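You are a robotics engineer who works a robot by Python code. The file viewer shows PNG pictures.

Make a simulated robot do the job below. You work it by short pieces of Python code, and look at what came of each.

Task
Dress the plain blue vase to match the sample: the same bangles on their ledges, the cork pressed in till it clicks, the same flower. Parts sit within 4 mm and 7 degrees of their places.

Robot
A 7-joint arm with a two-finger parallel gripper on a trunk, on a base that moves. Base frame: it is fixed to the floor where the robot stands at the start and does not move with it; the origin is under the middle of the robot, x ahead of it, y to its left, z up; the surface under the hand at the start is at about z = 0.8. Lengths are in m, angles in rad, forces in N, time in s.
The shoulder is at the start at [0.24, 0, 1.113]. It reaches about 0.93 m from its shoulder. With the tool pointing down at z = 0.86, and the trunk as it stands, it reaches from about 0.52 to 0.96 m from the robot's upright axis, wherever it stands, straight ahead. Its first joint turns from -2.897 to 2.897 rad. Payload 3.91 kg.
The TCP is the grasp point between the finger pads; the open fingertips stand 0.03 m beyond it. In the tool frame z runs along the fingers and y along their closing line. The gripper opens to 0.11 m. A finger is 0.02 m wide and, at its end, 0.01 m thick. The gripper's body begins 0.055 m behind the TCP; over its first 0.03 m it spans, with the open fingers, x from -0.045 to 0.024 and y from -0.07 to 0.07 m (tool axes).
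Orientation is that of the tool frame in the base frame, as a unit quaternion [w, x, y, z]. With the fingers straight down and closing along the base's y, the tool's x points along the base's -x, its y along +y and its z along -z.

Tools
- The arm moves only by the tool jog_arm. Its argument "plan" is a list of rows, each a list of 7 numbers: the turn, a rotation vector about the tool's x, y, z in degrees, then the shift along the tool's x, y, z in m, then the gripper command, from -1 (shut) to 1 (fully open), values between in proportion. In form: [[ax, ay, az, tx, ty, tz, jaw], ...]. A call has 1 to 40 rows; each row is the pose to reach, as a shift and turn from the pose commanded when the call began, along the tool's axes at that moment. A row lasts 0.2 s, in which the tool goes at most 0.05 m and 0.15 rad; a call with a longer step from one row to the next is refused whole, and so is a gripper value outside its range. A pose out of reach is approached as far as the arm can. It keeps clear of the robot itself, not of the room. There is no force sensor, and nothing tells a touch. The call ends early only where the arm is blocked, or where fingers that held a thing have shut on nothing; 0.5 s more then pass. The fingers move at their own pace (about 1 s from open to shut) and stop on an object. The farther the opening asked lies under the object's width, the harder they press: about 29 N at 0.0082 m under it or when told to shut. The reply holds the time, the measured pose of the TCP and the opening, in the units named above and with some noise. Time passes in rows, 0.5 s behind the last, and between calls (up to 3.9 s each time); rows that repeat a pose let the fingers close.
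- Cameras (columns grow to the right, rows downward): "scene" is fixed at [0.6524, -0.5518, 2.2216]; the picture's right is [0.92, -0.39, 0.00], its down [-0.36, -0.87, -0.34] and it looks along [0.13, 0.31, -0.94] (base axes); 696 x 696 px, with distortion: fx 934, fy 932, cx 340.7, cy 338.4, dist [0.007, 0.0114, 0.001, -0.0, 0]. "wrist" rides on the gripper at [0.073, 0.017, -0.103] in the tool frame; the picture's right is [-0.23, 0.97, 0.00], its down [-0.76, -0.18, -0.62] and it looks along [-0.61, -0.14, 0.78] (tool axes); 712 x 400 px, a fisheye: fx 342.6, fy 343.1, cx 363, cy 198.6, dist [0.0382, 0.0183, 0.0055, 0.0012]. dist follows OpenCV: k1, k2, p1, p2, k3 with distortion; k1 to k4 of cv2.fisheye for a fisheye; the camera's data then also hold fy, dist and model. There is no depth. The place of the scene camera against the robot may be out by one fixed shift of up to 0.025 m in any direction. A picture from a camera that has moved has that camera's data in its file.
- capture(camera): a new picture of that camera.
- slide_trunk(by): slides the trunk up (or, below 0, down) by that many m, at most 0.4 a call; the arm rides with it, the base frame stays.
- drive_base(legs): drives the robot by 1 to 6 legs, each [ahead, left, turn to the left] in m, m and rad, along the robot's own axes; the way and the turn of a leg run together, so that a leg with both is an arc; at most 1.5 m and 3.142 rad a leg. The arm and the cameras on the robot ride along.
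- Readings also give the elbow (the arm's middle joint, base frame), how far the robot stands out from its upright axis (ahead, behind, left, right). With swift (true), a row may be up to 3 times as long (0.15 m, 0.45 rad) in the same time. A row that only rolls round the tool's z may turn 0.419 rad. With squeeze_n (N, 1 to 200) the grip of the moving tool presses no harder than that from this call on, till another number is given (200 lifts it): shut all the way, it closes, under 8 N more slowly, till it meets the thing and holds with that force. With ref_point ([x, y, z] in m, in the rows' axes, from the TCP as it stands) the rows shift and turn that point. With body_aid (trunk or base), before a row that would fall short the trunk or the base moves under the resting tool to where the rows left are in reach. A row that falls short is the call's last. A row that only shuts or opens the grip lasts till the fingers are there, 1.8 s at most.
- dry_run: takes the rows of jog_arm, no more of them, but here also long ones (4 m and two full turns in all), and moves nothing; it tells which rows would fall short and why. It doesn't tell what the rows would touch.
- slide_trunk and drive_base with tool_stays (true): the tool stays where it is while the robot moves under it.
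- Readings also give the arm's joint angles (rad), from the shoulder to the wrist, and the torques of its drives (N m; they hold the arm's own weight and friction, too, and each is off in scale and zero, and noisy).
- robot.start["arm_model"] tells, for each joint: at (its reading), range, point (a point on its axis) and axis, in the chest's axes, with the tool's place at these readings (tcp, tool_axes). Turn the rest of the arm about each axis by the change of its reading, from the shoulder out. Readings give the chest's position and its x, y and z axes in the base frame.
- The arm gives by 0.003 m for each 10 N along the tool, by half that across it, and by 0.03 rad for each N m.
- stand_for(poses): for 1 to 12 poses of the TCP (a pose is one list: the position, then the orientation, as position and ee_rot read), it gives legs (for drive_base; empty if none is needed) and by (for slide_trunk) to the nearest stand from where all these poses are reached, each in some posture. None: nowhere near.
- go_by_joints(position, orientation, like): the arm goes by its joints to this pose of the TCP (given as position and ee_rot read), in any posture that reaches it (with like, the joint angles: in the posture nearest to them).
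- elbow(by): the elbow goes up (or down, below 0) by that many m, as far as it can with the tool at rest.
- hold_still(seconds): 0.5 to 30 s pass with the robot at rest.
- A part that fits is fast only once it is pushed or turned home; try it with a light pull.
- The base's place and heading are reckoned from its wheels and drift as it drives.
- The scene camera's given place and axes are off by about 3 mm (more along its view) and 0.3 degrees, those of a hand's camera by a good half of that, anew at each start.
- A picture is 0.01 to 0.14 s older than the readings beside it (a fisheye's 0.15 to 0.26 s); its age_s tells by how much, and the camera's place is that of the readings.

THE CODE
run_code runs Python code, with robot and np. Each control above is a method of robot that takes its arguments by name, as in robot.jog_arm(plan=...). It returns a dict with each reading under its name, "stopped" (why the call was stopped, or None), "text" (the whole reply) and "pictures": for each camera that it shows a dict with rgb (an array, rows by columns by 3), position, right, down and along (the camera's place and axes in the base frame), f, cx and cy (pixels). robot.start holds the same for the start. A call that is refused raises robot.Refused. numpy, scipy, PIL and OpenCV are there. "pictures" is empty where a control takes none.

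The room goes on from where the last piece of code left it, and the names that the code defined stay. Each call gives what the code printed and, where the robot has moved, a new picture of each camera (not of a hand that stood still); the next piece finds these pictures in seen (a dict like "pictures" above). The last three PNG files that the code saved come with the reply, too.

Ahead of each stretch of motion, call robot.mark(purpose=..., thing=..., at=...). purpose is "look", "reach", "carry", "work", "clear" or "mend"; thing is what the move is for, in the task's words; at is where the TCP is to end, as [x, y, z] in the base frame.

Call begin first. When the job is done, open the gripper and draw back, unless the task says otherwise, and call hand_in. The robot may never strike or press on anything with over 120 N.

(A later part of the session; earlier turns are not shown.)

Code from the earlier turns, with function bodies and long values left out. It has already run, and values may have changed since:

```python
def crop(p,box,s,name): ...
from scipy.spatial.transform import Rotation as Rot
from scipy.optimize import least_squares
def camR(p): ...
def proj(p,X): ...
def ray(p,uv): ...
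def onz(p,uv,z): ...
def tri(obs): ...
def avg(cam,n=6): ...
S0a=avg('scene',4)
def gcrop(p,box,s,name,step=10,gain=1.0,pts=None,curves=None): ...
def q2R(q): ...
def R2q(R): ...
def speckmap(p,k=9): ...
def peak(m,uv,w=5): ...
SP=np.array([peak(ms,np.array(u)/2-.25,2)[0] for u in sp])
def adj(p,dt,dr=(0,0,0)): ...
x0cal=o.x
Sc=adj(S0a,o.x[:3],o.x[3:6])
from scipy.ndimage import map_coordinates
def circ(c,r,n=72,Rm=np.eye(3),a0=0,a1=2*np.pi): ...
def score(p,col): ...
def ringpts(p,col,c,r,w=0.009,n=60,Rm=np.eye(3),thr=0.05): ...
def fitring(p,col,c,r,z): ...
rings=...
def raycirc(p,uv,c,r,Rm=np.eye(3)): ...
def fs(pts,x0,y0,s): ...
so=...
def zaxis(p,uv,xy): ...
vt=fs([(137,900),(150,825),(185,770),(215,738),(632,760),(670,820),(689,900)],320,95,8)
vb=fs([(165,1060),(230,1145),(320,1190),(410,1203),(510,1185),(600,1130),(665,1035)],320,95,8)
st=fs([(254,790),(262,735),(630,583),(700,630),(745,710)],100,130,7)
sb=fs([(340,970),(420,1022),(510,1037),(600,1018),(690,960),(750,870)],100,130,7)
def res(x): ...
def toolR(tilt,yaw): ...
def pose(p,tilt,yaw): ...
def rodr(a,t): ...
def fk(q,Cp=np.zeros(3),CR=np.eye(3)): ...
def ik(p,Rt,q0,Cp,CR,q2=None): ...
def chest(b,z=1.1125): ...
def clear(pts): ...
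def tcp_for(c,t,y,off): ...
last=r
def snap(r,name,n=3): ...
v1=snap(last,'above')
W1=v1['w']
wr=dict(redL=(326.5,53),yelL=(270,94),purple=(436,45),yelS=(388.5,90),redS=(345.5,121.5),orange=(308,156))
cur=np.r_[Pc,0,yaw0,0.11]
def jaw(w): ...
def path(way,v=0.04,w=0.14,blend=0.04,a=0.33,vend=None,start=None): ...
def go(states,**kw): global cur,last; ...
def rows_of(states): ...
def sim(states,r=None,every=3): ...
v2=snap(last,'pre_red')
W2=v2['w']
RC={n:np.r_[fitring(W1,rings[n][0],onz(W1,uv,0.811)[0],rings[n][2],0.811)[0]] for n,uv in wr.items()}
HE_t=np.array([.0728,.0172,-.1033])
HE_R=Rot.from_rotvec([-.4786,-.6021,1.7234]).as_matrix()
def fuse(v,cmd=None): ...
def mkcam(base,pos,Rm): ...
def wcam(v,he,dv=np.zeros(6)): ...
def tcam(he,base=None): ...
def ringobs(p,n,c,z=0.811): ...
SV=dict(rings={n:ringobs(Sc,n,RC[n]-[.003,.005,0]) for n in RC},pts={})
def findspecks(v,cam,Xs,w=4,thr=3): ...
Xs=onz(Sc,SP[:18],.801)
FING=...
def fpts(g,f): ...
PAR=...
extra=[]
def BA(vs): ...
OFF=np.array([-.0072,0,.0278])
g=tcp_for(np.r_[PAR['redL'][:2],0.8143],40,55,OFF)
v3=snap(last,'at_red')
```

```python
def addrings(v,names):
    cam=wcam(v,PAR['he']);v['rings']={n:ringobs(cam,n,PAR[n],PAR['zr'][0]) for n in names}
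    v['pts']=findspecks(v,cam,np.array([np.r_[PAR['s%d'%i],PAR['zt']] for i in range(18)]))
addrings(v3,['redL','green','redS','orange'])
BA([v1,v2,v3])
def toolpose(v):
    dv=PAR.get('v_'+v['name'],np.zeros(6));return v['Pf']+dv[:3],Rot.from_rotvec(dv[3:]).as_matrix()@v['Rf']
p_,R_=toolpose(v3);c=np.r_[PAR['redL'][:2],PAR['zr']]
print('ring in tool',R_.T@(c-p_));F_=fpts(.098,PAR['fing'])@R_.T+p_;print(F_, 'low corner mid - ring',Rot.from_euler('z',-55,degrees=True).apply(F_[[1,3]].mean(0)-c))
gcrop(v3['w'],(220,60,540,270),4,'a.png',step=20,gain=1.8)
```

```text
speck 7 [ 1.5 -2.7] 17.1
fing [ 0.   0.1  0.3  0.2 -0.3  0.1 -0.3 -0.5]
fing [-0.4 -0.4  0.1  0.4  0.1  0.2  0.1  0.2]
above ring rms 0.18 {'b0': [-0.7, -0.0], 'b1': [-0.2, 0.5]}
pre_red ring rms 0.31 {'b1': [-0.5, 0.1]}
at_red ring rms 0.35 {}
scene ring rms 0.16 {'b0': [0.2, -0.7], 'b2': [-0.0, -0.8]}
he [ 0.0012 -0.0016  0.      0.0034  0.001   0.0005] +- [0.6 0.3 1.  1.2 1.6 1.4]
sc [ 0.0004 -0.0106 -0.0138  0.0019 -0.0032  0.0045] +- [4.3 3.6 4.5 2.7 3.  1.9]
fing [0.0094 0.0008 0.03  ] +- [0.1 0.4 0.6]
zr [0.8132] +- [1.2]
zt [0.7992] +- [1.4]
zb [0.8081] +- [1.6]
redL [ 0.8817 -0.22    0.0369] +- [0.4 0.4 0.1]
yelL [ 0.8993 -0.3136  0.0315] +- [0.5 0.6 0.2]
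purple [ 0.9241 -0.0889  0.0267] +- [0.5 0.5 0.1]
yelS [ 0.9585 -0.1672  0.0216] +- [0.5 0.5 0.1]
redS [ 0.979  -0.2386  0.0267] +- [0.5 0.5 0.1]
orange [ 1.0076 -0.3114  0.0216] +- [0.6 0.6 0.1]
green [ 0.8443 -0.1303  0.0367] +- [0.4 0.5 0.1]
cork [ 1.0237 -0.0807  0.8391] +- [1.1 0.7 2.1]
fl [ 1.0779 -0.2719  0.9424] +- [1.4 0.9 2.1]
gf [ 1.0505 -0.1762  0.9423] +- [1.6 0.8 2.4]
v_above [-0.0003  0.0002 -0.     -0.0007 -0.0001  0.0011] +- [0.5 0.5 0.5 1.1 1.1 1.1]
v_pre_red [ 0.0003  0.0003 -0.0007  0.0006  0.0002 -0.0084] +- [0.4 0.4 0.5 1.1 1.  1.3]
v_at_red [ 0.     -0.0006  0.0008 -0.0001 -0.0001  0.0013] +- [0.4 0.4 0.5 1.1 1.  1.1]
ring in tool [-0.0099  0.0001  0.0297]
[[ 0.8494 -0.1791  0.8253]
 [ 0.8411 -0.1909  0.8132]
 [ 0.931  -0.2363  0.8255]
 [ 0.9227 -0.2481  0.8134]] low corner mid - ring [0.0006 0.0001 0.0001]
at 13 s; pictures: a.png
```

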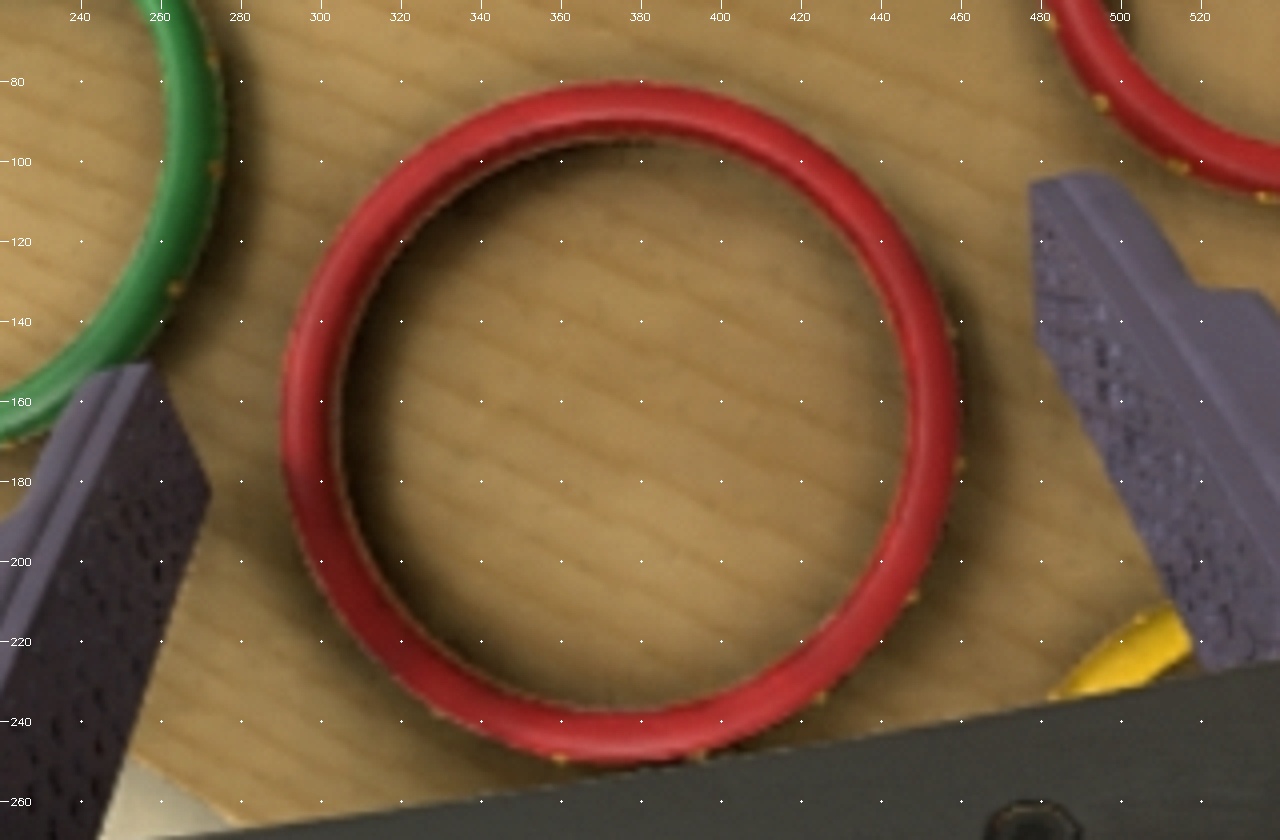

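```python
fw=np.array([np.cos(np.radians(55)),np.sin(np.radians(55)),0])
p1=cur[:3]+[0,0,-.003]-0.0007*fw
go([np.r_[p1,40,55,.088],np.r_[p1,40,55,0]],squeeze_n=15)
v4=snap(last,'grip_red');fuse(v4,cur.copy())
def inhand(v,n,c0=None,r=None):
    cam=tcam(PAR['he'],v['w']);up=toolR(v['cmd'][3],0).T;r=r or PAR[n][2];c=OFF.copy() if c0 is None else np.array(c0);a=np.zeros(2)
    for it in range(3):
        Rm=up@Rot.from_rotvec([a[0],a[1],0]).as_matrix()
        q=ringpts(cam,rings[n][0],c,r,Rm=Rm,n=90,w=0.007);q=q[(abs(np.cos(q[:,4]))>0.4)&(abs(q[:,5]-np.median(q[:,5]))<0.0013)];m=(q[:,:2]+q[:,2:4])/2;d=ray(cam,m)
        def f(x):
            nn=(up@Rot.from_rotvec([x[3],x[4],0]).as_matrix())[:,2];X=cam['position']+d*(((x[:3]-cam['position'])@nn)/(d@nn))[:,None]
            return np.r_[(np.linalg.norm(X-x[:3],axis=1)-r)/.0003,x[3:]/[.02,.05]]
        o=least_squares(f,np.r_[c,a],loss='soft_l1',x_scale=[.001]*3+[.03]*2);c=o.x[:3];a=o.x[3:]
    print('in hand',c,'tilt deg',np.degrees(a),len(m),(o.fun[:-2].std()*.3).round(2));return c
inhand(v4,'redL')
```

```text
rows 2 stopped None cmd [ 0.8743 -0.2309  0.8372 40.     55.      0.    ] err [-0.0008  0.      0.0031] rot err [-0.0012 -0.0016 -0.001 ] grip 0.0787
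 q [-1.435, 1.609, 1.988, 2.429, 2.436, 1.689, -2.224] tau [1.04, 12.88, -8.12, 1.68, 0.55, 0.6, -0.07] elbow [0.6458, -0.0317, 1.1124] chest [0.4052, -0.3454, 1.1122]
cam in tool [ 0.074   0.0174 -0.1014] [-0.4801 -0.601   1.7255] fk err [ 0.0004  0.0006 -0.0014]
grip_red spread mm [[-0.6532 -0.7177  0.6992]
 [ 0.8818  0.806   0.0149]
 [-0.2286 -0.0883 -0.7141]] rot [array([0.886 , 0.75  , 0.7362]), array([ 0.156 ,  0.3599, -1.7668]), array([-1.042 , -1.1099,  1.0305])] vs cmd [-0.1424  0.7488  2.3767]
in hand [-0.0064 -0.      0.0271] tilt deg [-0.8341 -1.0422] 66 0.1
at 14 s; pictures: scene, wrist
```

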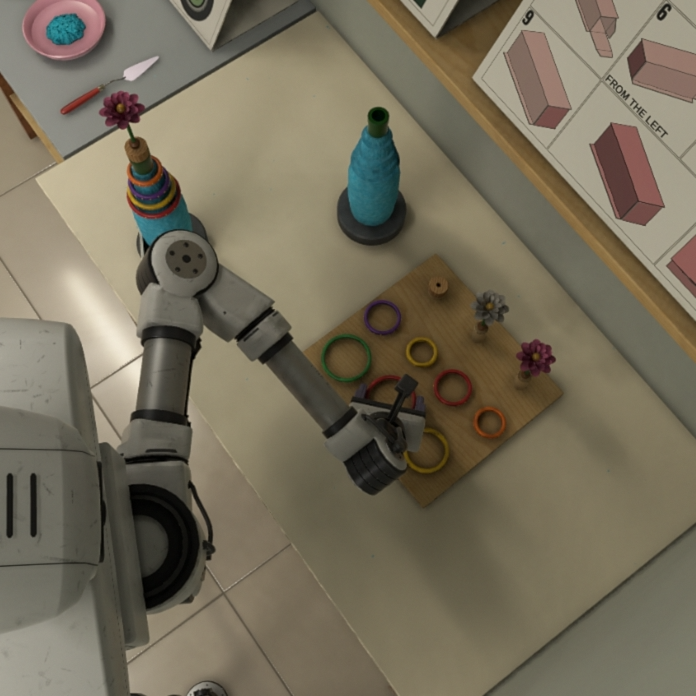

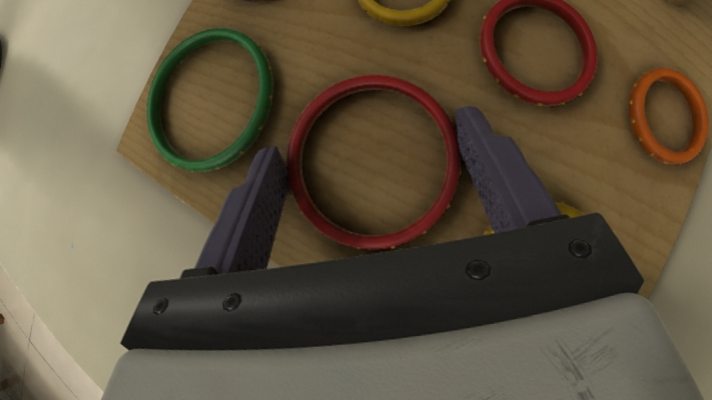

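```python
wt=fs([(430,28),(500,57),(560,105),(595,165),(400,530)],510,0,6)
wb=fs([(300,32),(230,75),(165,155),(131,250),(135,340),(175,430)],510,0,6)
PAR['V']=np.array([.983,.091]);PAR['vb']=np.array([.057,.826,.803]);PAR['zn']=np.array([1.099])
def cres(cam,uv,c,r):
    X=onz(cam,uv,c[2]);e=X[:,:2]-np.array(c[:2]);d=np.linalg.norm(e,axis=1);e=np.c_[e/d[:,None],0*d]
    Y=np.array(c)+r*e;u=proj(cam,Y);t=proj(cam,Y+1e-4*np.c_[-e[:,1],e[:,0],0*d])-u;t/=np.linalg.norm(t,axis=1)[:,None];k=uv-u
    return k[:,0]*t[:,1]-k[:,1]*t[:,0]
def ex_vase(p,c,show):
    V=p['V'];b=p['vb']
    r=np.r_[cres(c['scene'],vt,[*V,b[1]],b[0]),cres(c['scene'],vb,[*V,b[2]],b[0]),cres(c['above'],wt,[*V,b[1]],b[0]),cres(c['above'],wb,[*V,b[2]],b[0]),2*(proj(c['scene'],[*V,p['zn'][0]])[0]-[378,115.1])]
    if show: print('vase',r.round(1))
    return r/0.6
extra=[ex_vase]
import inspect
VS=np.r_[[.0007]*3,[.004]*3]
def BA(vs,quiet=False):
    for v in vs: PAR.setdefault('v_'+v['name'],np.zeros(6))
    keys=list(PAR);ix=np.cumsum([0]+[len(PAR[k]) for k in keys])
    un=lambda x:{k:x[ix[i]:ix[i+1]] for i,k in enumerate(keys)}
    def res(x,show=False):
        p=un(x);r=[p['he']/np.r_[[.002]*3,[.003]*3],p['sc']/np.r_[[.015]*3,.004,.004,.01],(p['fing']-[.01,0,.03])/[.0005,.0005,.0007]]
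        for g,uv in FING: r.append((proj(tcam(p['he']),fpts(g,p['fing']))-uv).ravel()/0.6)
        cams={}
        for v in vs+[SV]:
            if v is SV: cam=adj(S0a,p['sc'][:3],p['sc'][3:]);cams['scene']=cam
            else:
                dv=p['v_'+v['name']];cam=wcam(v,p['he'],dv);r.append(dv/VS);cams[v['name']]=cam
            rr=[]
            for n,m in v.get('rings',{}).items():
                X=onz(cam,m,p['zr'][0]);d=np.hypot(X[:,0]-p[n][0],X[:,1]-p[n][1])-p[n][2]
                rr.append(d*cam['f']/np.linalg.norm(X-cam['position'],axis=1));r.append(rr[-1]/1.5)
            pp={}
            for n,uv in v.get('pts',{}).items():
                X=p[n] if len(p[n])==3 else np.r_[p[n],p['zt'] if n[0]=='s' else p['zb']]
                pp[n]=proj(cam,X)[0]-uv;r.append(pp[n]/(0.3 if n[0]=='s' or n=='cork' else 0.7))
            if show: print(v.get('name','scene'),'ring rms',np.concatenate(rr).std().round(2) if rr else None,{k:a.round(1).tolist() for k,a in pp.items() if abs(a).max()>.5})
        for f in extra: r.append(f(p,cams,show))
        return np.concatenate(r)
    o=least_squares(res,np.concatenate([PAR[k] for k in keys]),x_scale=.001,loss='soft_l1',f_scale=2,max_nfev=8)
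    res(o.x,True);PAR.update(un(o.x));sd=un(np.sqrt(np.diag(np.linalg.pinv(o.jac.T@o.jac))))
    for k in keys:
        if not(k[0] in 'sb' and k[1].isdigit()) and k not in('yelS','redS','green','gf'): print(k,PAR[k],'+-',(sd[k]*1e3).round(1))
VIEWS=[v1,v2,v3];BA(VIEWS)
IH=np.array([-.0064,0,.0271])
t=tcp_for(np.r_[PAR['V'],PAR['zn']+.025],40,55,IH);d=t-cur[:3];d[2]=0;d/=np.linalg.norm(d)
pl=path([np.r_[cur[:3]+[0,0,.07],40,55,0],np.r_[t-.11*d+[0,0,.008],40,55,0],np.r_[t,40,55,0]],v=.035,a=.25,blend=.05)
print(t,len(pl),robot.dry_run(plan=rows_of(pl))['text']);sim(pl)
```

```text
above ring rms 0.18 {'b0': [-0.7, -0.0], 'b1': [-0.2, 0.5]}
pre_red ring rms 0.3 {}
at_red ring rms 0.35 {}
scene ring rms 0.16 {'b0': [0.2, -0.6], 'b2': [-0.0, -0.8]}
vase [ 0.2 -0.2  0.1  0.1 -0.3 -0.2  0.1  0.3 -0.5 -0.3 -0.2  0.1  0.5  0.6 -1.2  0.4  0.2 -0.  -0.3 -0.1  0.2  0.1 -0.2  0.1  0.2 -0.2 -0. ]
he [ 0.0011 -0.0017  0.0002  0.0028  0.0004  0.0004] +- [0.7 0.4 1.1 2.  2.2 1.7]
sc [-0.0003 -0.0084 -0.0128  0.0001 -0.0038  0.0048] +- [3.1 3.8 5.3 2.7 2.1 3. ]
fing [0.0094 0.0008 0.0299] +- [0.1 0.4 0.6]
zr [0.8131] +- [1.5]
zt [0.7991] +- [1.6]
zb [0.808] +- [1.8]
redL [ 0.8818 -0.2201  0.0369] +- [0.5 0.6 0.2]
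yelL [ 0.8995 -0.3136  0.0315] +- [0.7 0.8 0.2]
purple [ 0.9241 -0.089   0.0267] +- [0.7 0.7 0.2]
orange [ 1.0077 -0.3114  0.0216] +- [0.8 0.8 0.1]
cork [ 1.0237 -0.0807  0.8389] +- [1.2 0.9 2.3]
fl [ 1.078  -0.2717  0.9425] +- [1.6 1.1 2.2]
v_above [-0.0005  0.0005 -0.0001 -0.002  -0.      0.0015] +- [0.7 0.6 0.7 2.2 2.5 2.8]
v_pre_red [ 0.0004  0.0002 -0.0007  0.0013  0.0003 -0.0077] +- [0.5 0.5 0.6 2.8 2.5 2.7]
v_at_red [ 0.0001 -0.0007  0.0009  0.0004  0.0002  0.0023] +- [0.5 0.5 0.7 2.9 2.6 2.7]
V [0.983  0.0937] +- [1.6 2.1]
vb [0.0577 0.8213 0.8015] +- [0.5 3.7 4.2]
zn [1.0964] +- [3.6]
[0.9758 0.0834 1.1463] 18 every row is in reach
0 [-1.43  1.62  1.97  2.43  2.41  1.7  -2.22] 0.0 0.192
3 [-1.52  1.71  1.75  2.47  2.22  1.71 -2.11] 0.0 0.189
6 [-1.68  1.8   1.53  2.37  2.06  1.63 -1.85] 0.0 0.201
9 [-1.77  1.85  1.38  2.19  1.93  1.57 -1.58] 0.0 0.212
12 [-1.78  1.89  1.29  1.94  1.85  1.54 -1.33] 0.0 0.206
15 [-1.74  1.86  1.33  1.67  1.88  1.45 -1.11] 0.0 0.174
17 [-1.72  1.85  1.35  1.59  1.89  1.42 -1.05] 0.0 0.165
at 14 s; pictures: scene, wrist
```

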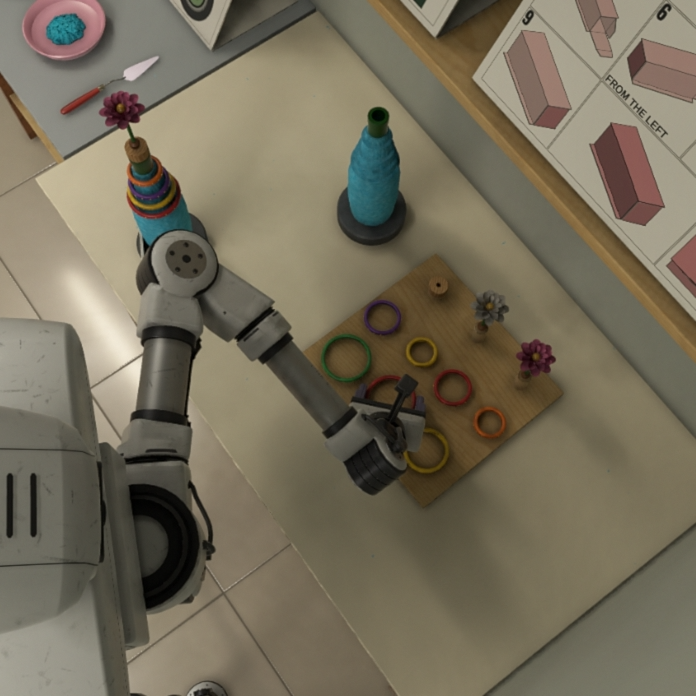

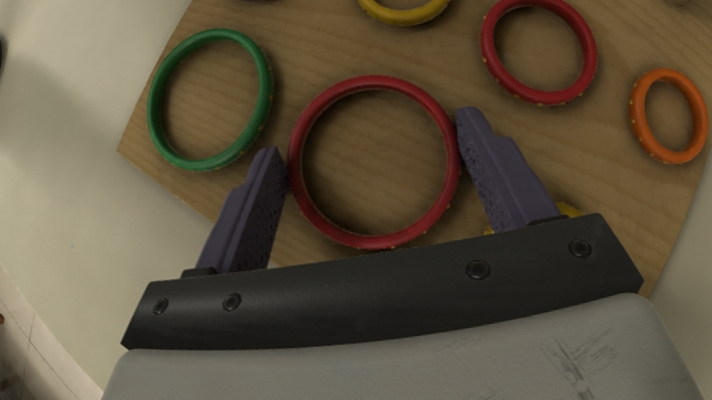

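```python
robot.mark(purpose='carry',thing='large red bangle',at=[float(v) for v in tcp_for(np.r_[PAR['V'],.985],40,55,IH)])
go(pl)
v5=snap(last,'red_over');fuse(v5,cur.copy());IH=inhand(v5,'redL',IH)
gcrop(v5['w'],(270,60,500,270),5,'a.png',step=20,gain=1.5)
```

```text
rows 18 stopped None cmd [ 0.9758  0.0834  1.1463 40.     55.      0.    ] err [-0.0008  0.0007  0.0021] rot err [-0.     -0.001  -0.0044] grip 0.0787
 q [-1.726, 1.864, 1.363, 1.59, 1.874, 1.408, -1.051] tau [1.21, 17.5, -10.3, -1.76, 0.68, -0.16, -0.16] elbow [0.5473, -0.0227, 1.2239] chest [0.4052, -0.3454, 1.113]
cam in tool [ 0.0733  0.0172 -0.102 ] [-0.4757 -0.6005  1.7226] fk err [ 0.0001 -0.0003 -0.0018]
red_over spread mm [[-0.2737 -0.3033  0.7921]
 [ 0.4958  0.8593  0.1763]
 [-0.2221 -0.5561 -0.9684]] rot [array([-1.2894,  0.6372, -1.0929]), array([ 1.0629, -0.946 ,  0.1515]), array([0.2265, 0.3088, 0.9414])] vs cmd [-0.5522  0.9552  1.3106]
in hand [-0.0064 -0.0004  0.0279] tilt deg [-1.6058  0.4986] 66 0.08
at 18 s; pictures: scene, wrist, a.png
```

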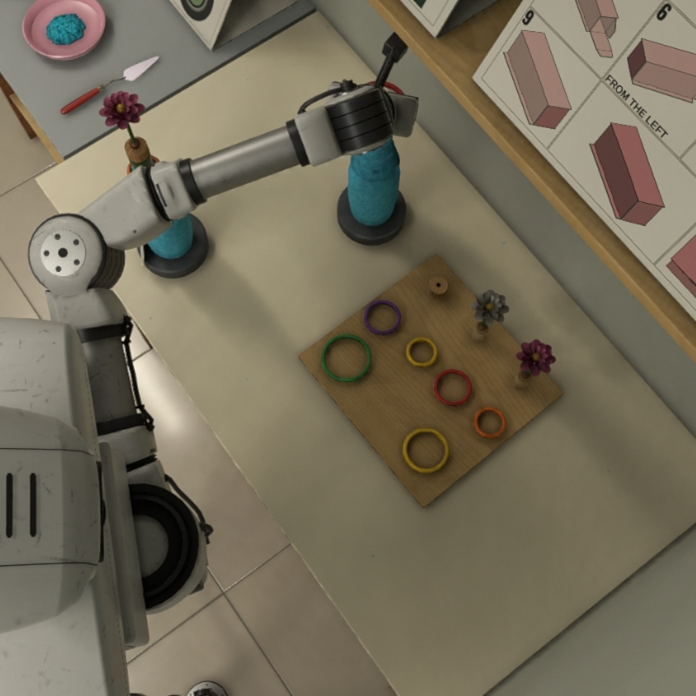

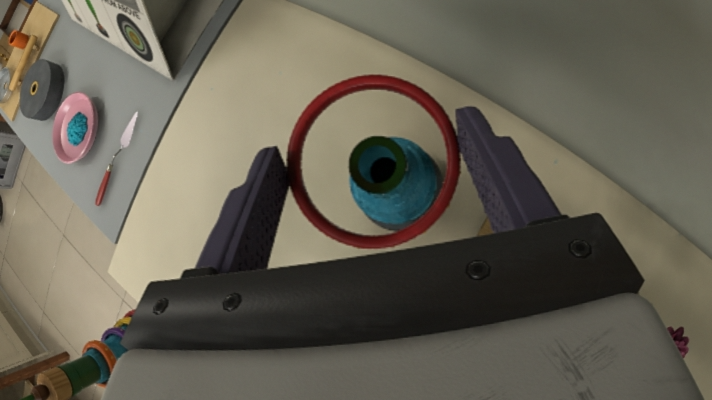

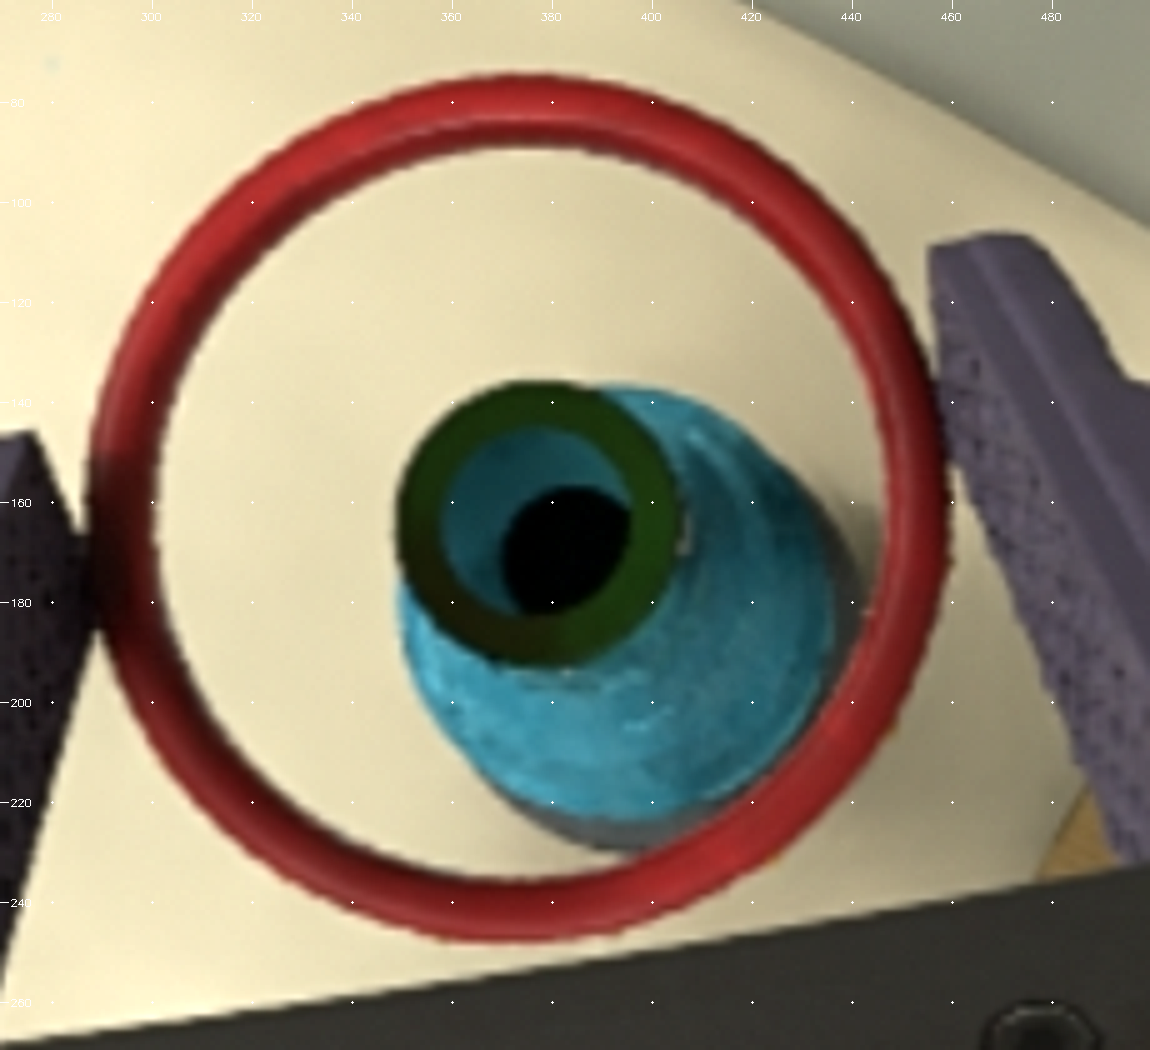

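```python
def edgepts(cam,img,c,r,w=0.002,n=48,sign=1,ang=None,thr=0,Rm=np.eye(3)):
    out=[]
    for t in (np.linspace(0,2*np.pi,n,endpoint=False) if ang is None else np.radians(np.linspace(ang[0],ang[1],n))):
        e=Rm@np.array([np.cos(t),np.sin(t),0]);s=np.linspace(-w,w,41);uv=proj(cam,np.array(c)+(r+s)[:,None]*e)
        if uv.min()<1 or uv[:,0].max()>img.shape[1]-2 or uv[:,1].max()>img.shape[0]-2: continue
        if img.ndim==3:
            f=np.stack([map_coordinates(img[...,k],[uv[:,1],uv[:,0]],order=1) for k in range(3)],1);gd=np.linalg.norm(np.gradient(f,axis=0),axis=1)
        else: gd=sign*np.gradient(map_coordinates(img,[uv[:,1],uv[:,0]],order=1))
        gd=np.convolve(gd,np.ones(3)/3,'same');k=gd.argmax()
        if k<3 or k>37 or gd[k]<=thr: continue
        a=k;b=k
        while a>0 and gd[a-1]>gd[k]*.5:a-=1
        while b<40 and gd[b+1]>gd[k]*.5:b+=1
        ww=gd[a:b+1]-gd[k]*.5;out.append((uv[a:b+1]*ww[:,None]).sum(0)/ww.sum())
    return np.array(out)
def fitc(cam,img,c,r,**kw):
    c=np.array(c,float)
    for it in range(3):
        uv=edgepts(cam,img,c,r,**kw);X=onz(cam,uv,c[2])
        o=least_squares(lambda x:np.hypot(X[:,0]-x[0],X[:,1]-x[1])-x[2],[c[0],c[1],r],loss='cauchy',f_scale=0.0002);c[:2]=o.x[:2];r=o.x[2]
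    ok=abs(o.fun)<.0004;print('circle',o.x,ok.sum(),len(ok),o.fun[ok].std().round(5));return uv[ok],c,r
PAR['rn']=np.array([.0148,.0097])
def addneck(v,uv0=None):
    cam=wcam(v,PAR['he']);c=np.r_[PAR['V'],PAR['zn']] if uv0 is None else onz(cam,uv0,PAR['zn'][0])[0]
    im=v['w']['f32'];v['neck']=[fitc(cam,im[...,2],c,PAR['rn'][0],sign=1,thr=.5)[0],fitc(cam,im[...,1]-im[...,2],c,PAR['rn'][1],sign=1,thr=.3)[0]]
    v['pts']=findspecks(v,cam,np.array([np.r_[PAR['s%d'%i],PAR['zt']] for i in range(18)]))
def ex_neck(p,c,show):
    r=[cres(c[v['name']],v['neck'][j],[*p['V'],p['zn'][0]],p['rn'][j]) for v in VIEWS if 'neck' in v for j in range(len(v['neck']))]
    if show: print('neck',[np.sqrt((a**2).mean()).round(2) for a in r])
    return np.concatenate(r)/1.5
extra=[ex_vase,ex_neck]
addneck(v5,(377,164));VIEWS=[v1,v2,v3,v5];BA(VIEWS)
p_,R_=toolpose(v5);print('ring world',p_+R_@IH,'minus V',(p_+R_@IH)[:2]-PAR['V'])
```

```text
circle [0.9833 0.0956 0.0153] 47 48 0.00013
circle [0.9833 0.0959 0.01  ] 48 48 0.00013
 speck 0 [-1.1 -3. ] 8.7
 speck 2 [-1.  -2.9] 8.2
 speck 11 [-0.  -2.1] 14.9
above ring rms 0.19 {'b0': [-0.7, -0.0], 'b1': [-0.2, 0.5]}
pre_red ring rms 0.3 {}
at_red ring rms 0.36 {}
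red_over ring rms None {}
scene ring rms 0.17 {'b0': [0.2, -0.7], 'b2': [-0.0, -0.8]}
vase [ 0.2 -0.2  0.1  0.1 -0.4 -0.2  0.   0.4 -0.4 -0.3 -0.1  0.1  0.5  0.6 -1.1  0.5  0.3  0.1 -0.3 -0.1  0.2  0.1 -0.3  0.1  0.1 -0.3 -0.1]
neck [np.float64(0.32), np.float64(0.34)]
he [ 0.0014 -0.0017 -0.      0.0032 -0.0007  0.0002] +- [0.7 0.4 1.1 1.8 2.1 1.5]
sc [-0.0018 -0.0109 -0.0082  0.0009 -0.0042  0.0049] +- [3.  3.6 4.4 2.6 2.  2.1]
fing [0.0094 0.0008 0.0299] +- [0.1 0.4 0.6]
zr [0.8124] +- [1.4]
zt [0.7984] +- [1.5]
zb [0.8072] +- [1.8]
redL [ 0.8818 -0.22    0.037 ] +- [0.5 0.6 0.1]
yelL [ 0.8995 -0.3139  0.0317] +- [0.7 0.7 0.2]
purple [ 0.9243 -0.0883  0.0268] +- [0.6 0.6 0.2]
orange [ 1.0082 -0.3116  0.0217] +- [0.7 0.8 0.1]
cork [ 1.0243 -0.08    0.8385] +- [1.1 0.8 2.3]
fl [ 1.0788 -0.2719  0.9423] +- [1.5 1.  2.2]
v_above [-0.0009  0.0006  0.0006 -0.0007  0.0006  0.0017] +- [0.7 0.6 0.6 2.1 2.5 2.1]
v_pre_red [ 0.0005  0.0003 -0.0008  0.0018 -0.0001 -0.0079] +- [0.5 0.5 0.5 2.8 2.4 2.1]
v_at_red [ 0.0001 -0.0006  0.0006  0.0007 -0.0001  0.0021] +- [0.5 0.5 0.6 2.9 2.6 2.1]
V [0.9832 0.095 ] +- [0.7 0.9]
vb [0.0579 0.8211 0.8012] +- [0.5 2.3 2.5]
zn [1.0971] +- [2.7]
rn [0.0152 0.0099] +- [0.2 0.2]
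v_red_over [ 0.0002 -0.0003 -0.0005 -0.0031  0.0029  0.0024] +- [0.6 0.6 0.6 2.7 2.7 2.3]
ring world [0.9825 0.0949 1.1216] minus V [-0.0007 -0.0001]
at 18 s; pictures: none, as the robot has not moved
```

```python
go(path([np.r_[cur[:3]+[.0007,.0001,1.030-1.1216],40,55,0]],v=.025))
v6=snap(last,'red_mid');fuse(v6,cur.copy());IH=inhand(v6,'redL',IH)
gcrop(v6['w'],(260,50,490,270),5,'a.png',step=20,gain=1.5)
gcrop(v6['s'],(310,50,450,250),5,'b.png',step=20,gain=1.5)
```

```text
rows 6 stopped None cmd [ 0.9765  0.0835  1.0547 40.     55.      0.    ] err [-0.0011  0.0016  0.0012] rot err [-0.     -0.001  -0.0044] grip 0.0787
 q [-1.745, 1.752, 1.48, 1.684, 2.011, 1.323, -1.15] tau [0.77, 17.4, -11.21, -1.56, 0.56, -0.18, -0.1] elbow [0.5385, -0.0081, 1.1831] chest [0.4052, -0.3454, 1.113]
cam in tool [ 0.0744  0.0181 -0.1027] [-0.4761 -0.6035  1.7237] fk err [ 0.0011  0.0002 -0.0003]
red_mid spread mm [[-0.9259 -0.4032 -0.0932]
 [ 0.7527  0.5723  0.4986]
 [ 0.1732 -0.1691 -0.4054]] rot [array([-1.3917, -0.0856, -1.087 ]), array([ 0.6714,  1.1882, -0.4892]), array([ 0.7203, -1.1027,  1.5762])] vs cmd [-0.2     1.9551  1.2959]
in hand [-0.0062 -0.0001  0.0274] tilt deg [ 0.5422 -0.5842] 47 0.11
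at 20 s; pictures: scene, wrist, a.png, b.png
```

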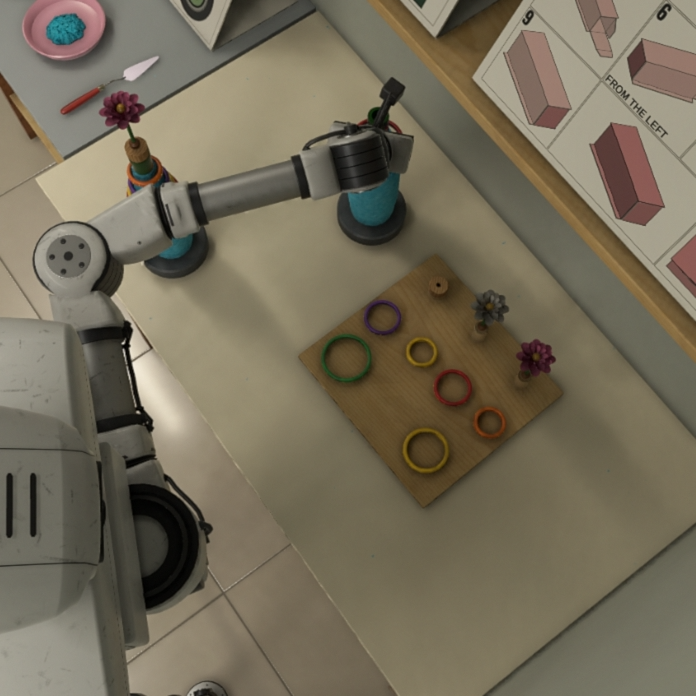

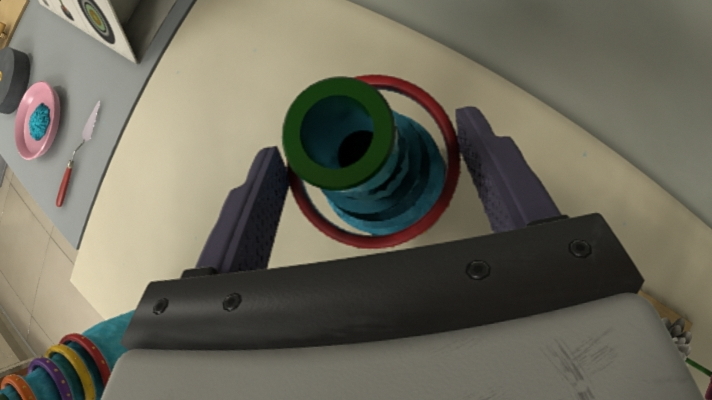

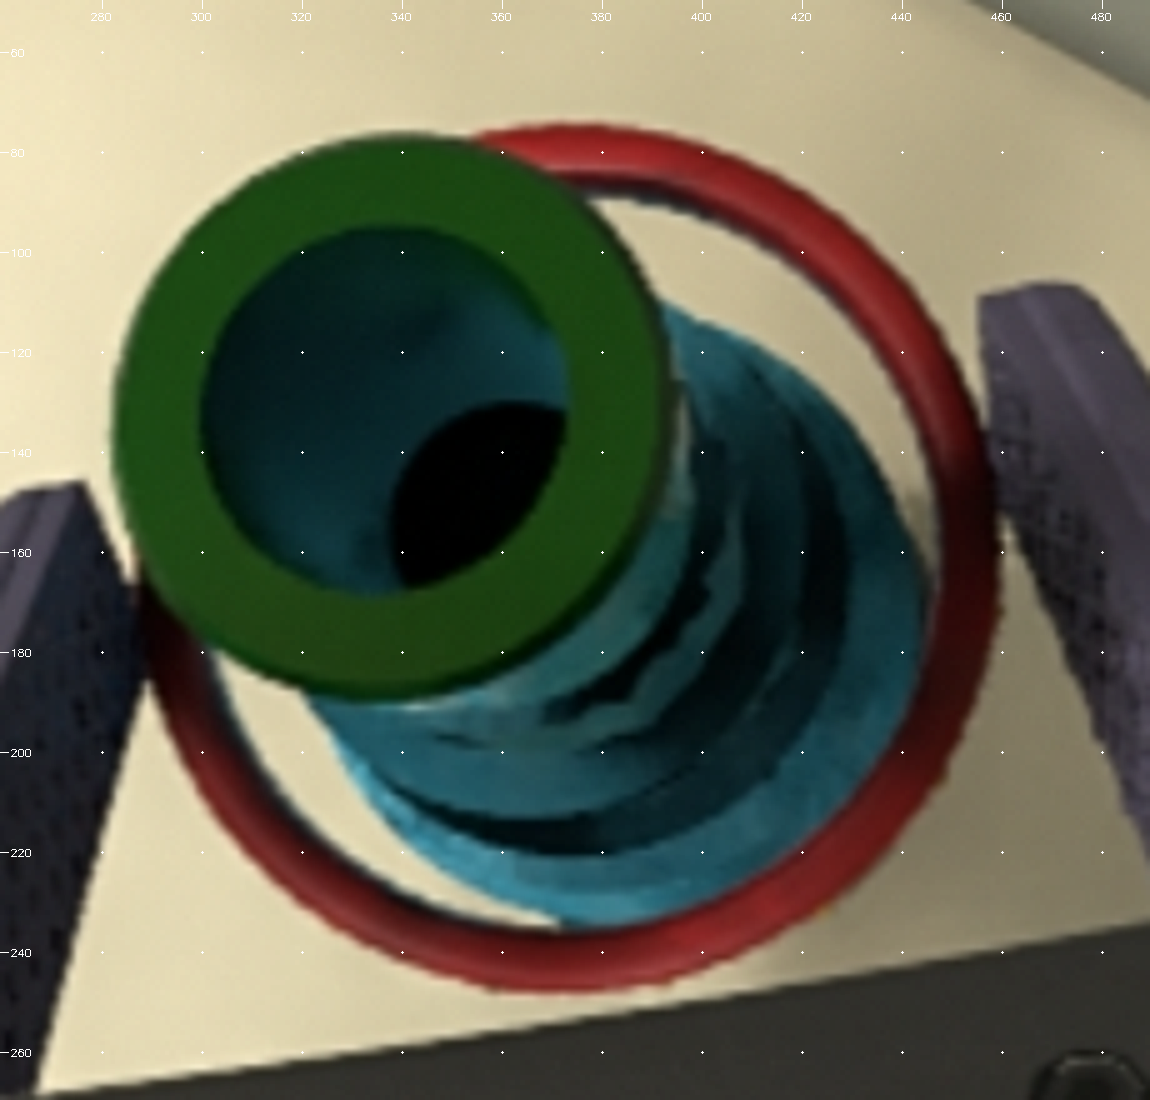

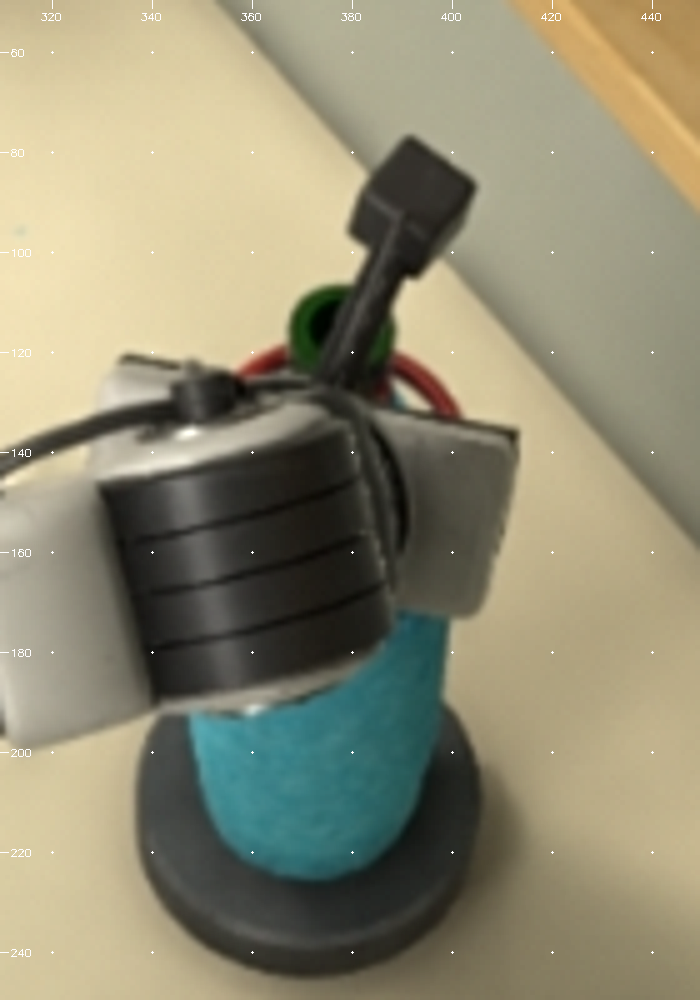

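```python
def addneck(v,uv0=None,ang=None):
    cam=wcam(v,PAR['he']);c=np.r_[PAR['V'],PAR['zn']] if uv0 is None else onz(cam,uv0,PAR['zn'][0])[0]
    im=v['w']['f32'];gb=im[...,1]-im[...,2]
    i,c,_=fitc(cam,gb,c,PAR['rn'][1],sign=1,thr=.3,ang=ang)
    a=np.degrees(np.arctan2(*(c-cam['position'])[1::-1]))
    o1=edgepts(cam,im[...,2],c,PAR['rn'][0],w=.0012,n=24,sign=1,ang=(a-80,a+80),thr=2);o2=edgepts(cam,gb,c,PAR['rn'][0],w=.0012,n=24,sign=-1,ang=(a+110,a+250),thr=.3)
    o=np.vstack([x for x in(o1,o2) if len(x)]);o=o[abs(cres(cam,o,c,PAR['rn'][0]))<2.5]
    v['neck']=[o,i]
    v['pts']=findspecks(v,cam,np.array([np.r_[PAR['s%d'%i],PAR['zt']] for i in range(18)]))
addneck(v6,(336.5,131.7))
PAR['S']=np.array([.657,.166]);PAR['Sz']=np.array([.983,1.003,1.024,1.053])
RN=['redL','yelL','purple','orange']
def ex_s(p,c,show):
    r=[cres(c['scene'],so[k],[*p['S'],p['Sz'][i]],p[RN[i]][2]) for i,k in enumerate(so)]+[cres(c['scene'],st,[*p['S'],p['vb'][1]],p['vb'][0]),cres(c['scene'],sb,[*p['S'],p['vb'][2]],p['vb'][0])]
    return np.concatenate(r)/0.6
extra=[ex_vase,ex_neck,ex_s]
VIEWS=[v1,v2,v3,v5,v6];BA(VIEWS)
p_,R_=toolpose(v6);print('ring world',p_+R_@IH,'minus V',(p_+R_@IH)[:2]-PAR['V'])
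def vc(v): return wcam(v,PAR['he'],PAR.get('v_'+v['name'],np.zeros(6)))
gcrop(W1,(600,40,712,170),9,'a.png',step=20,gain=1.8,curves=[proj(vc(v1),circ([*PAR['V'],PAR['Sz'][i]-.0045],PAR[RN[i]][2]+.0005)) for i in range(4)])
gcrop(v6['w'],(0,300,140,400),9,'b.png',step=20,gain=1.8,curves=[proj(vc(v6),circ([*PAR['S'],PAR['Sz'][i]],PAR[RN[i]][2])) for i in range(4)])
```

```text
circle [0.9825 0.0961 0.0098] 47 48 8e-05
 speck 0 [-0.5 -1.1] 9.4
 speck 2 [-0.4 -1.1] 10.5
 speck 3 [-0.7 -1.4] 5.0
 speck 5 [-1.2 -1.7] 6.8
 speck 11 [-0.8 -0.5] 17.7
 speck 12 [-0.8 -0.3] 9.8
above ring rms 0.19 {'b0': [-0.7, -0.0]}
pre_red ring rms 0.31 {}
at_red ring rms 0.35 {}
red_over ring rms None {}
red_mid ring rms None {}
scene ring rms 0.16 {'b0': [0.2, -0.7], 'b2': [-0.0, -0.8]}
vase [ 0.3 -0.1  0.2  0.2 -0.3 -0.2  0.1  0.4 -0.5 -0.3 -0.2  0.1  0.5  0.6 -1.   0.6  0.4  0.1 -0.3 -0.1  0.1  0.1 -0.3  0.1  0.2 -0.5  0.3]
neck [np.float64(0.39), np.float64(0.35), np.float64(0.87), np.float64(0.33)]
he [ 0.0017 -0.0015 -0.0004  0.0037 -0.0013  0.0001] +- [0.7 0.3 1.1 1.7 2.  1.5]
sc [-0.001  -0.0109 -0.0065  0.0008 -0.0035  0.0052] +- [2.3 3.  3.2 2.1 1.4 1.8]
fing [0.0094 0.001  0.0298] +- [0.1 0.4 0.6]
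zr [0.8126] +- [1.4]
zt [0.7987] +- [1.5]
zb [0.8075] +- [1.8]
redL [ 0.8816 -0.2199  0.0371] +- [0.5 0.6 0.1]
yelL [ 0.8995 -0.3139  0.0318] +- [0.7 0.7 0.2]
purple [ 0.9242 -0.0881  0.0269] +- [0.5 0.6 0.2]
orange [ 1.0083 -0.3117  0.0218] +- [0.7 0.7 0.1]
cork [ 1.0242 -0.0798  0.8387] +- [1.  0.7 2.3]
fl [ 1.0789 -0.2718  0.9427] +- [1.4 1.  2.2]
v_above [-0.0009  0.0007  0.0007 -0.0003  0.0009  0.0016] +- [0.7 0.6 0.6 2.  2.4 1.9]
v_pre_red [ 0.0004  0.0005 -0.0008  0.0017 -0.0002 -0.0082] +- [0.5 0.5 0.5 2.7 2.4 1.9]
v_at_red [ 0.     -0.0004  0.0006  0.0006 -0.0001  0.0019] +- [0.5 0.5 0.5 2.8 2.5 1.9]
V [0.983  0.0952] +- [0.5 0.7]
vb [0.0581 0.8215 0.8021] +- [0.4 2.1 2.1]
zn [1.0974] +- [1.7]
rn [0.0151 0.0099] +- [0.2 0.1]
v_red_over [-0.      0.     -0.0006 -0.0026  0.0024  0.0022] +- [0.5 0.5 0.6 2.2 2.2 2.1]
S [0.6553 0.1657] +- [0.9 1. ]
Sz [0.9809 1.0001 1.0212 1.0511] +- [2.2 2.2 2.2 2.1]
v_red_mid [ 0.0005 -0.0009  0.0002 -0.0013  0.0016  0.0025] +- [0.5 0.5 0.5 2.1 2.  1.9]
ring world [0.9841 0.0952 1.0311] minus V [ 0.001 -0.   ]
at 20 s; pictures: a.png, b.png
```

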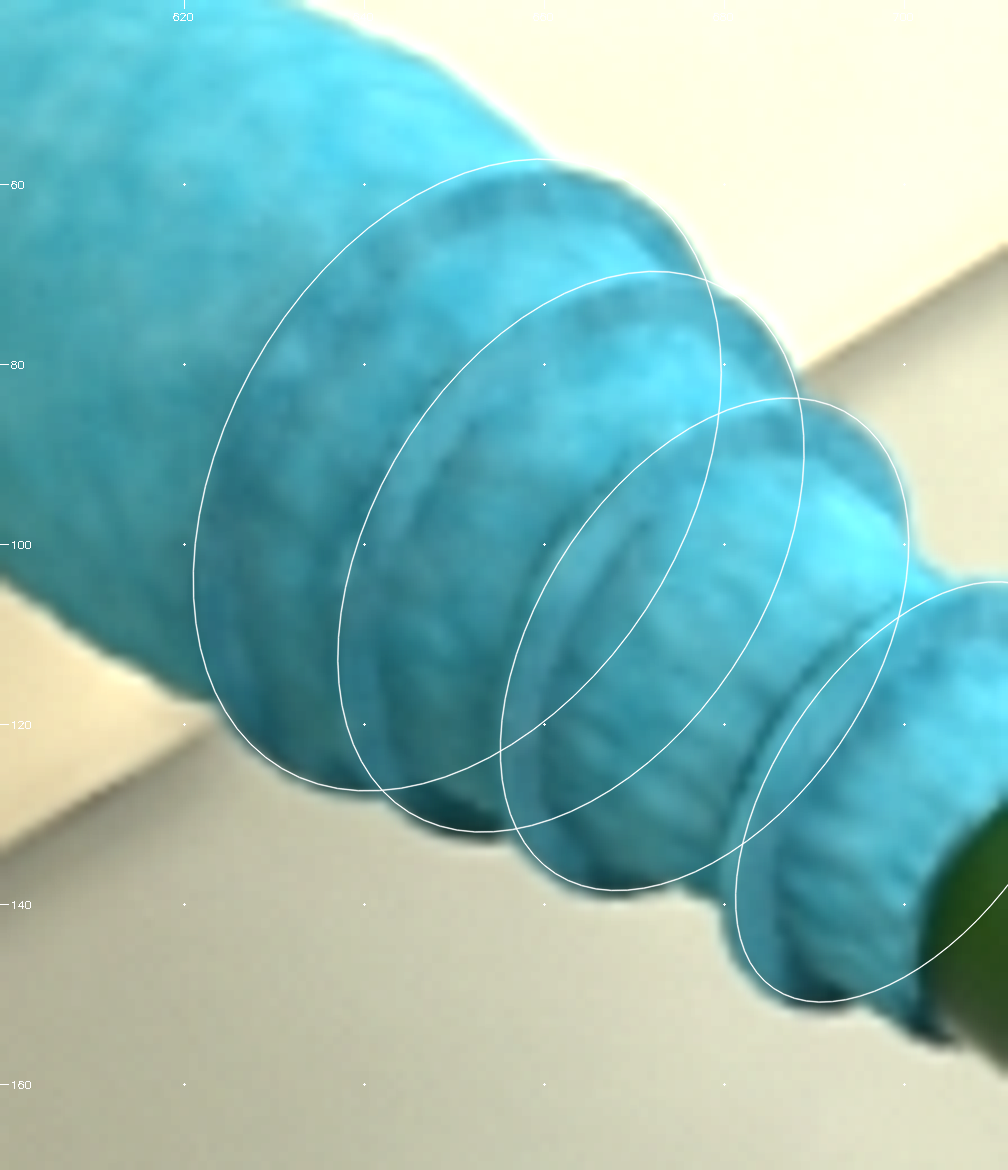

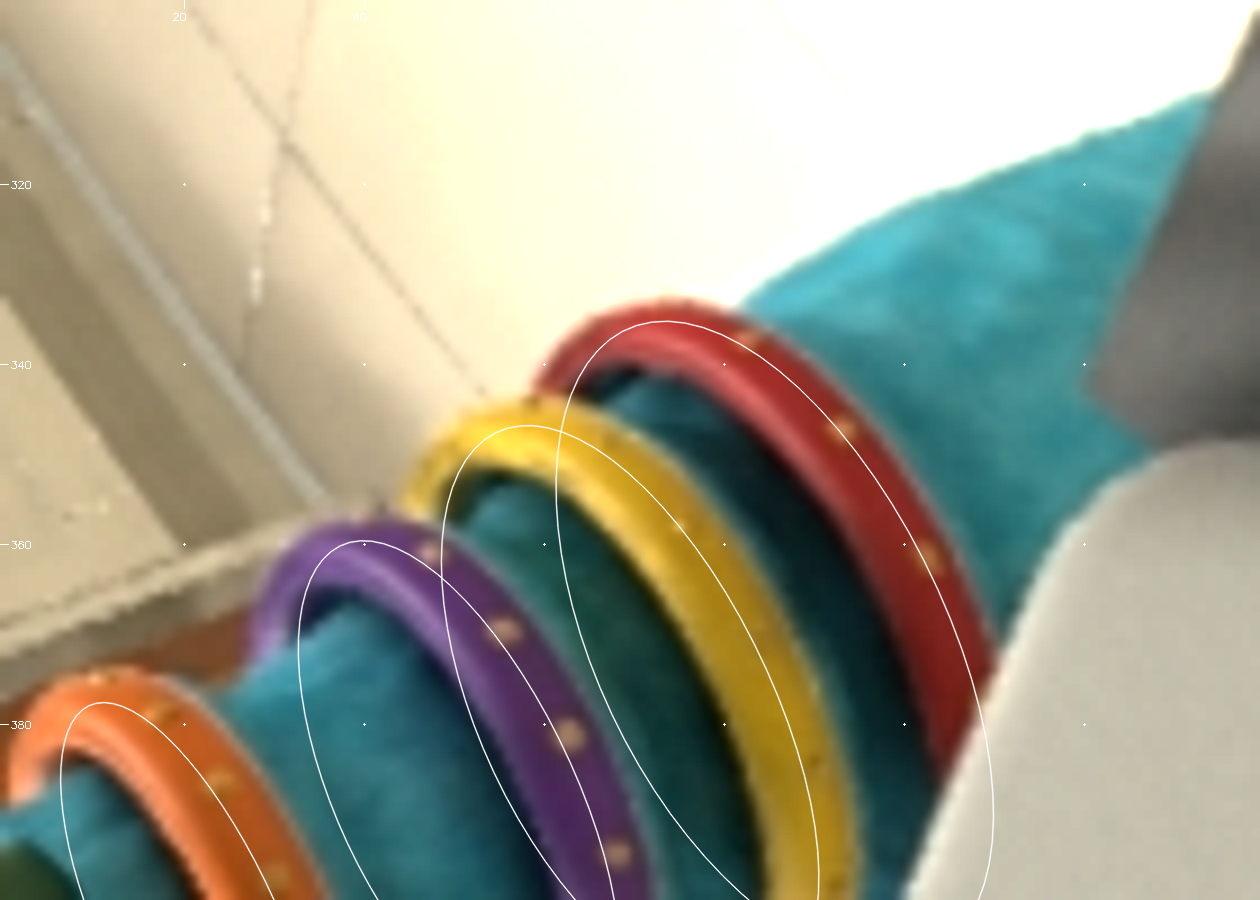

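```python
p1=cur[:3]+[-.001,0,-.015];p2=cur[:3]+[-.001,0,-.0485]
go(path([np.r_[p1,40,55,0],np.r_[p2,40,55,0]],v=.012,blend=.005))
v7=snap(last,'red_down');fuse(v7,cur.copy());IH2=inhand(v7,'redL',IH)
addneck(v7)
gcrop(v7['w'],(160,0,490,270),4,'a.png',step=20,gain=1.5)
```

```text
rows 7 stopped None cmd [ 0.9755  0.0835  1.0062 40.     55.      0.    ] err [-0.0003  0.0012  0.0029] rot err [ 0.0025 -0.0047 -0.0002] grip 0.0787
 q [-1.754, 1.693, 1.545, 1.723, 2.093, 1.281, -1.203] tau [0.49, 16.7, -9.75, -0.59, 0.36, 0.18, -0.04] elbow [0.5382, -0.0081, 1.1564] chest [0.4051, -0.3455, 1.1131]
cam in tool [ 0.0729  0.0173 -0.103 ] [-0.4777 -0.6021  1.725 ] fk err [-0.0003 -0.0014 -0.0005]
red_down spread mm [[ 0.0109  0.3861  0.2143]
 [ 0.2325  0.6592  0.109 ]
 [-0.2434 -1.0453 -0.3233]] rot [array([-0.5747, -0.0128,  1.3233]), array([0.5106, 0.3904, 0.0431]), array([ 0.0641, -0.3777, -1.3664])] vs cmd [-0.3367  0.7658  2.6883]
in hand [-0.0048  0.0002  0.0257] tilt deg [0.4588 0.0614] 37 0.11
circle [0.9824 0.0953 0.01  ] 34 34 4e-05
 speck 0 [ 0.2 -0.9] 10.8
 speck 5 [ 0.3 -1.2] 8.0
 speck 11 [ 0.2 -0.5] 26.2
 speck 12 [ 0.1 -0.7] 11.6
at 22 s; pictures: scene, wrist, a.png
```

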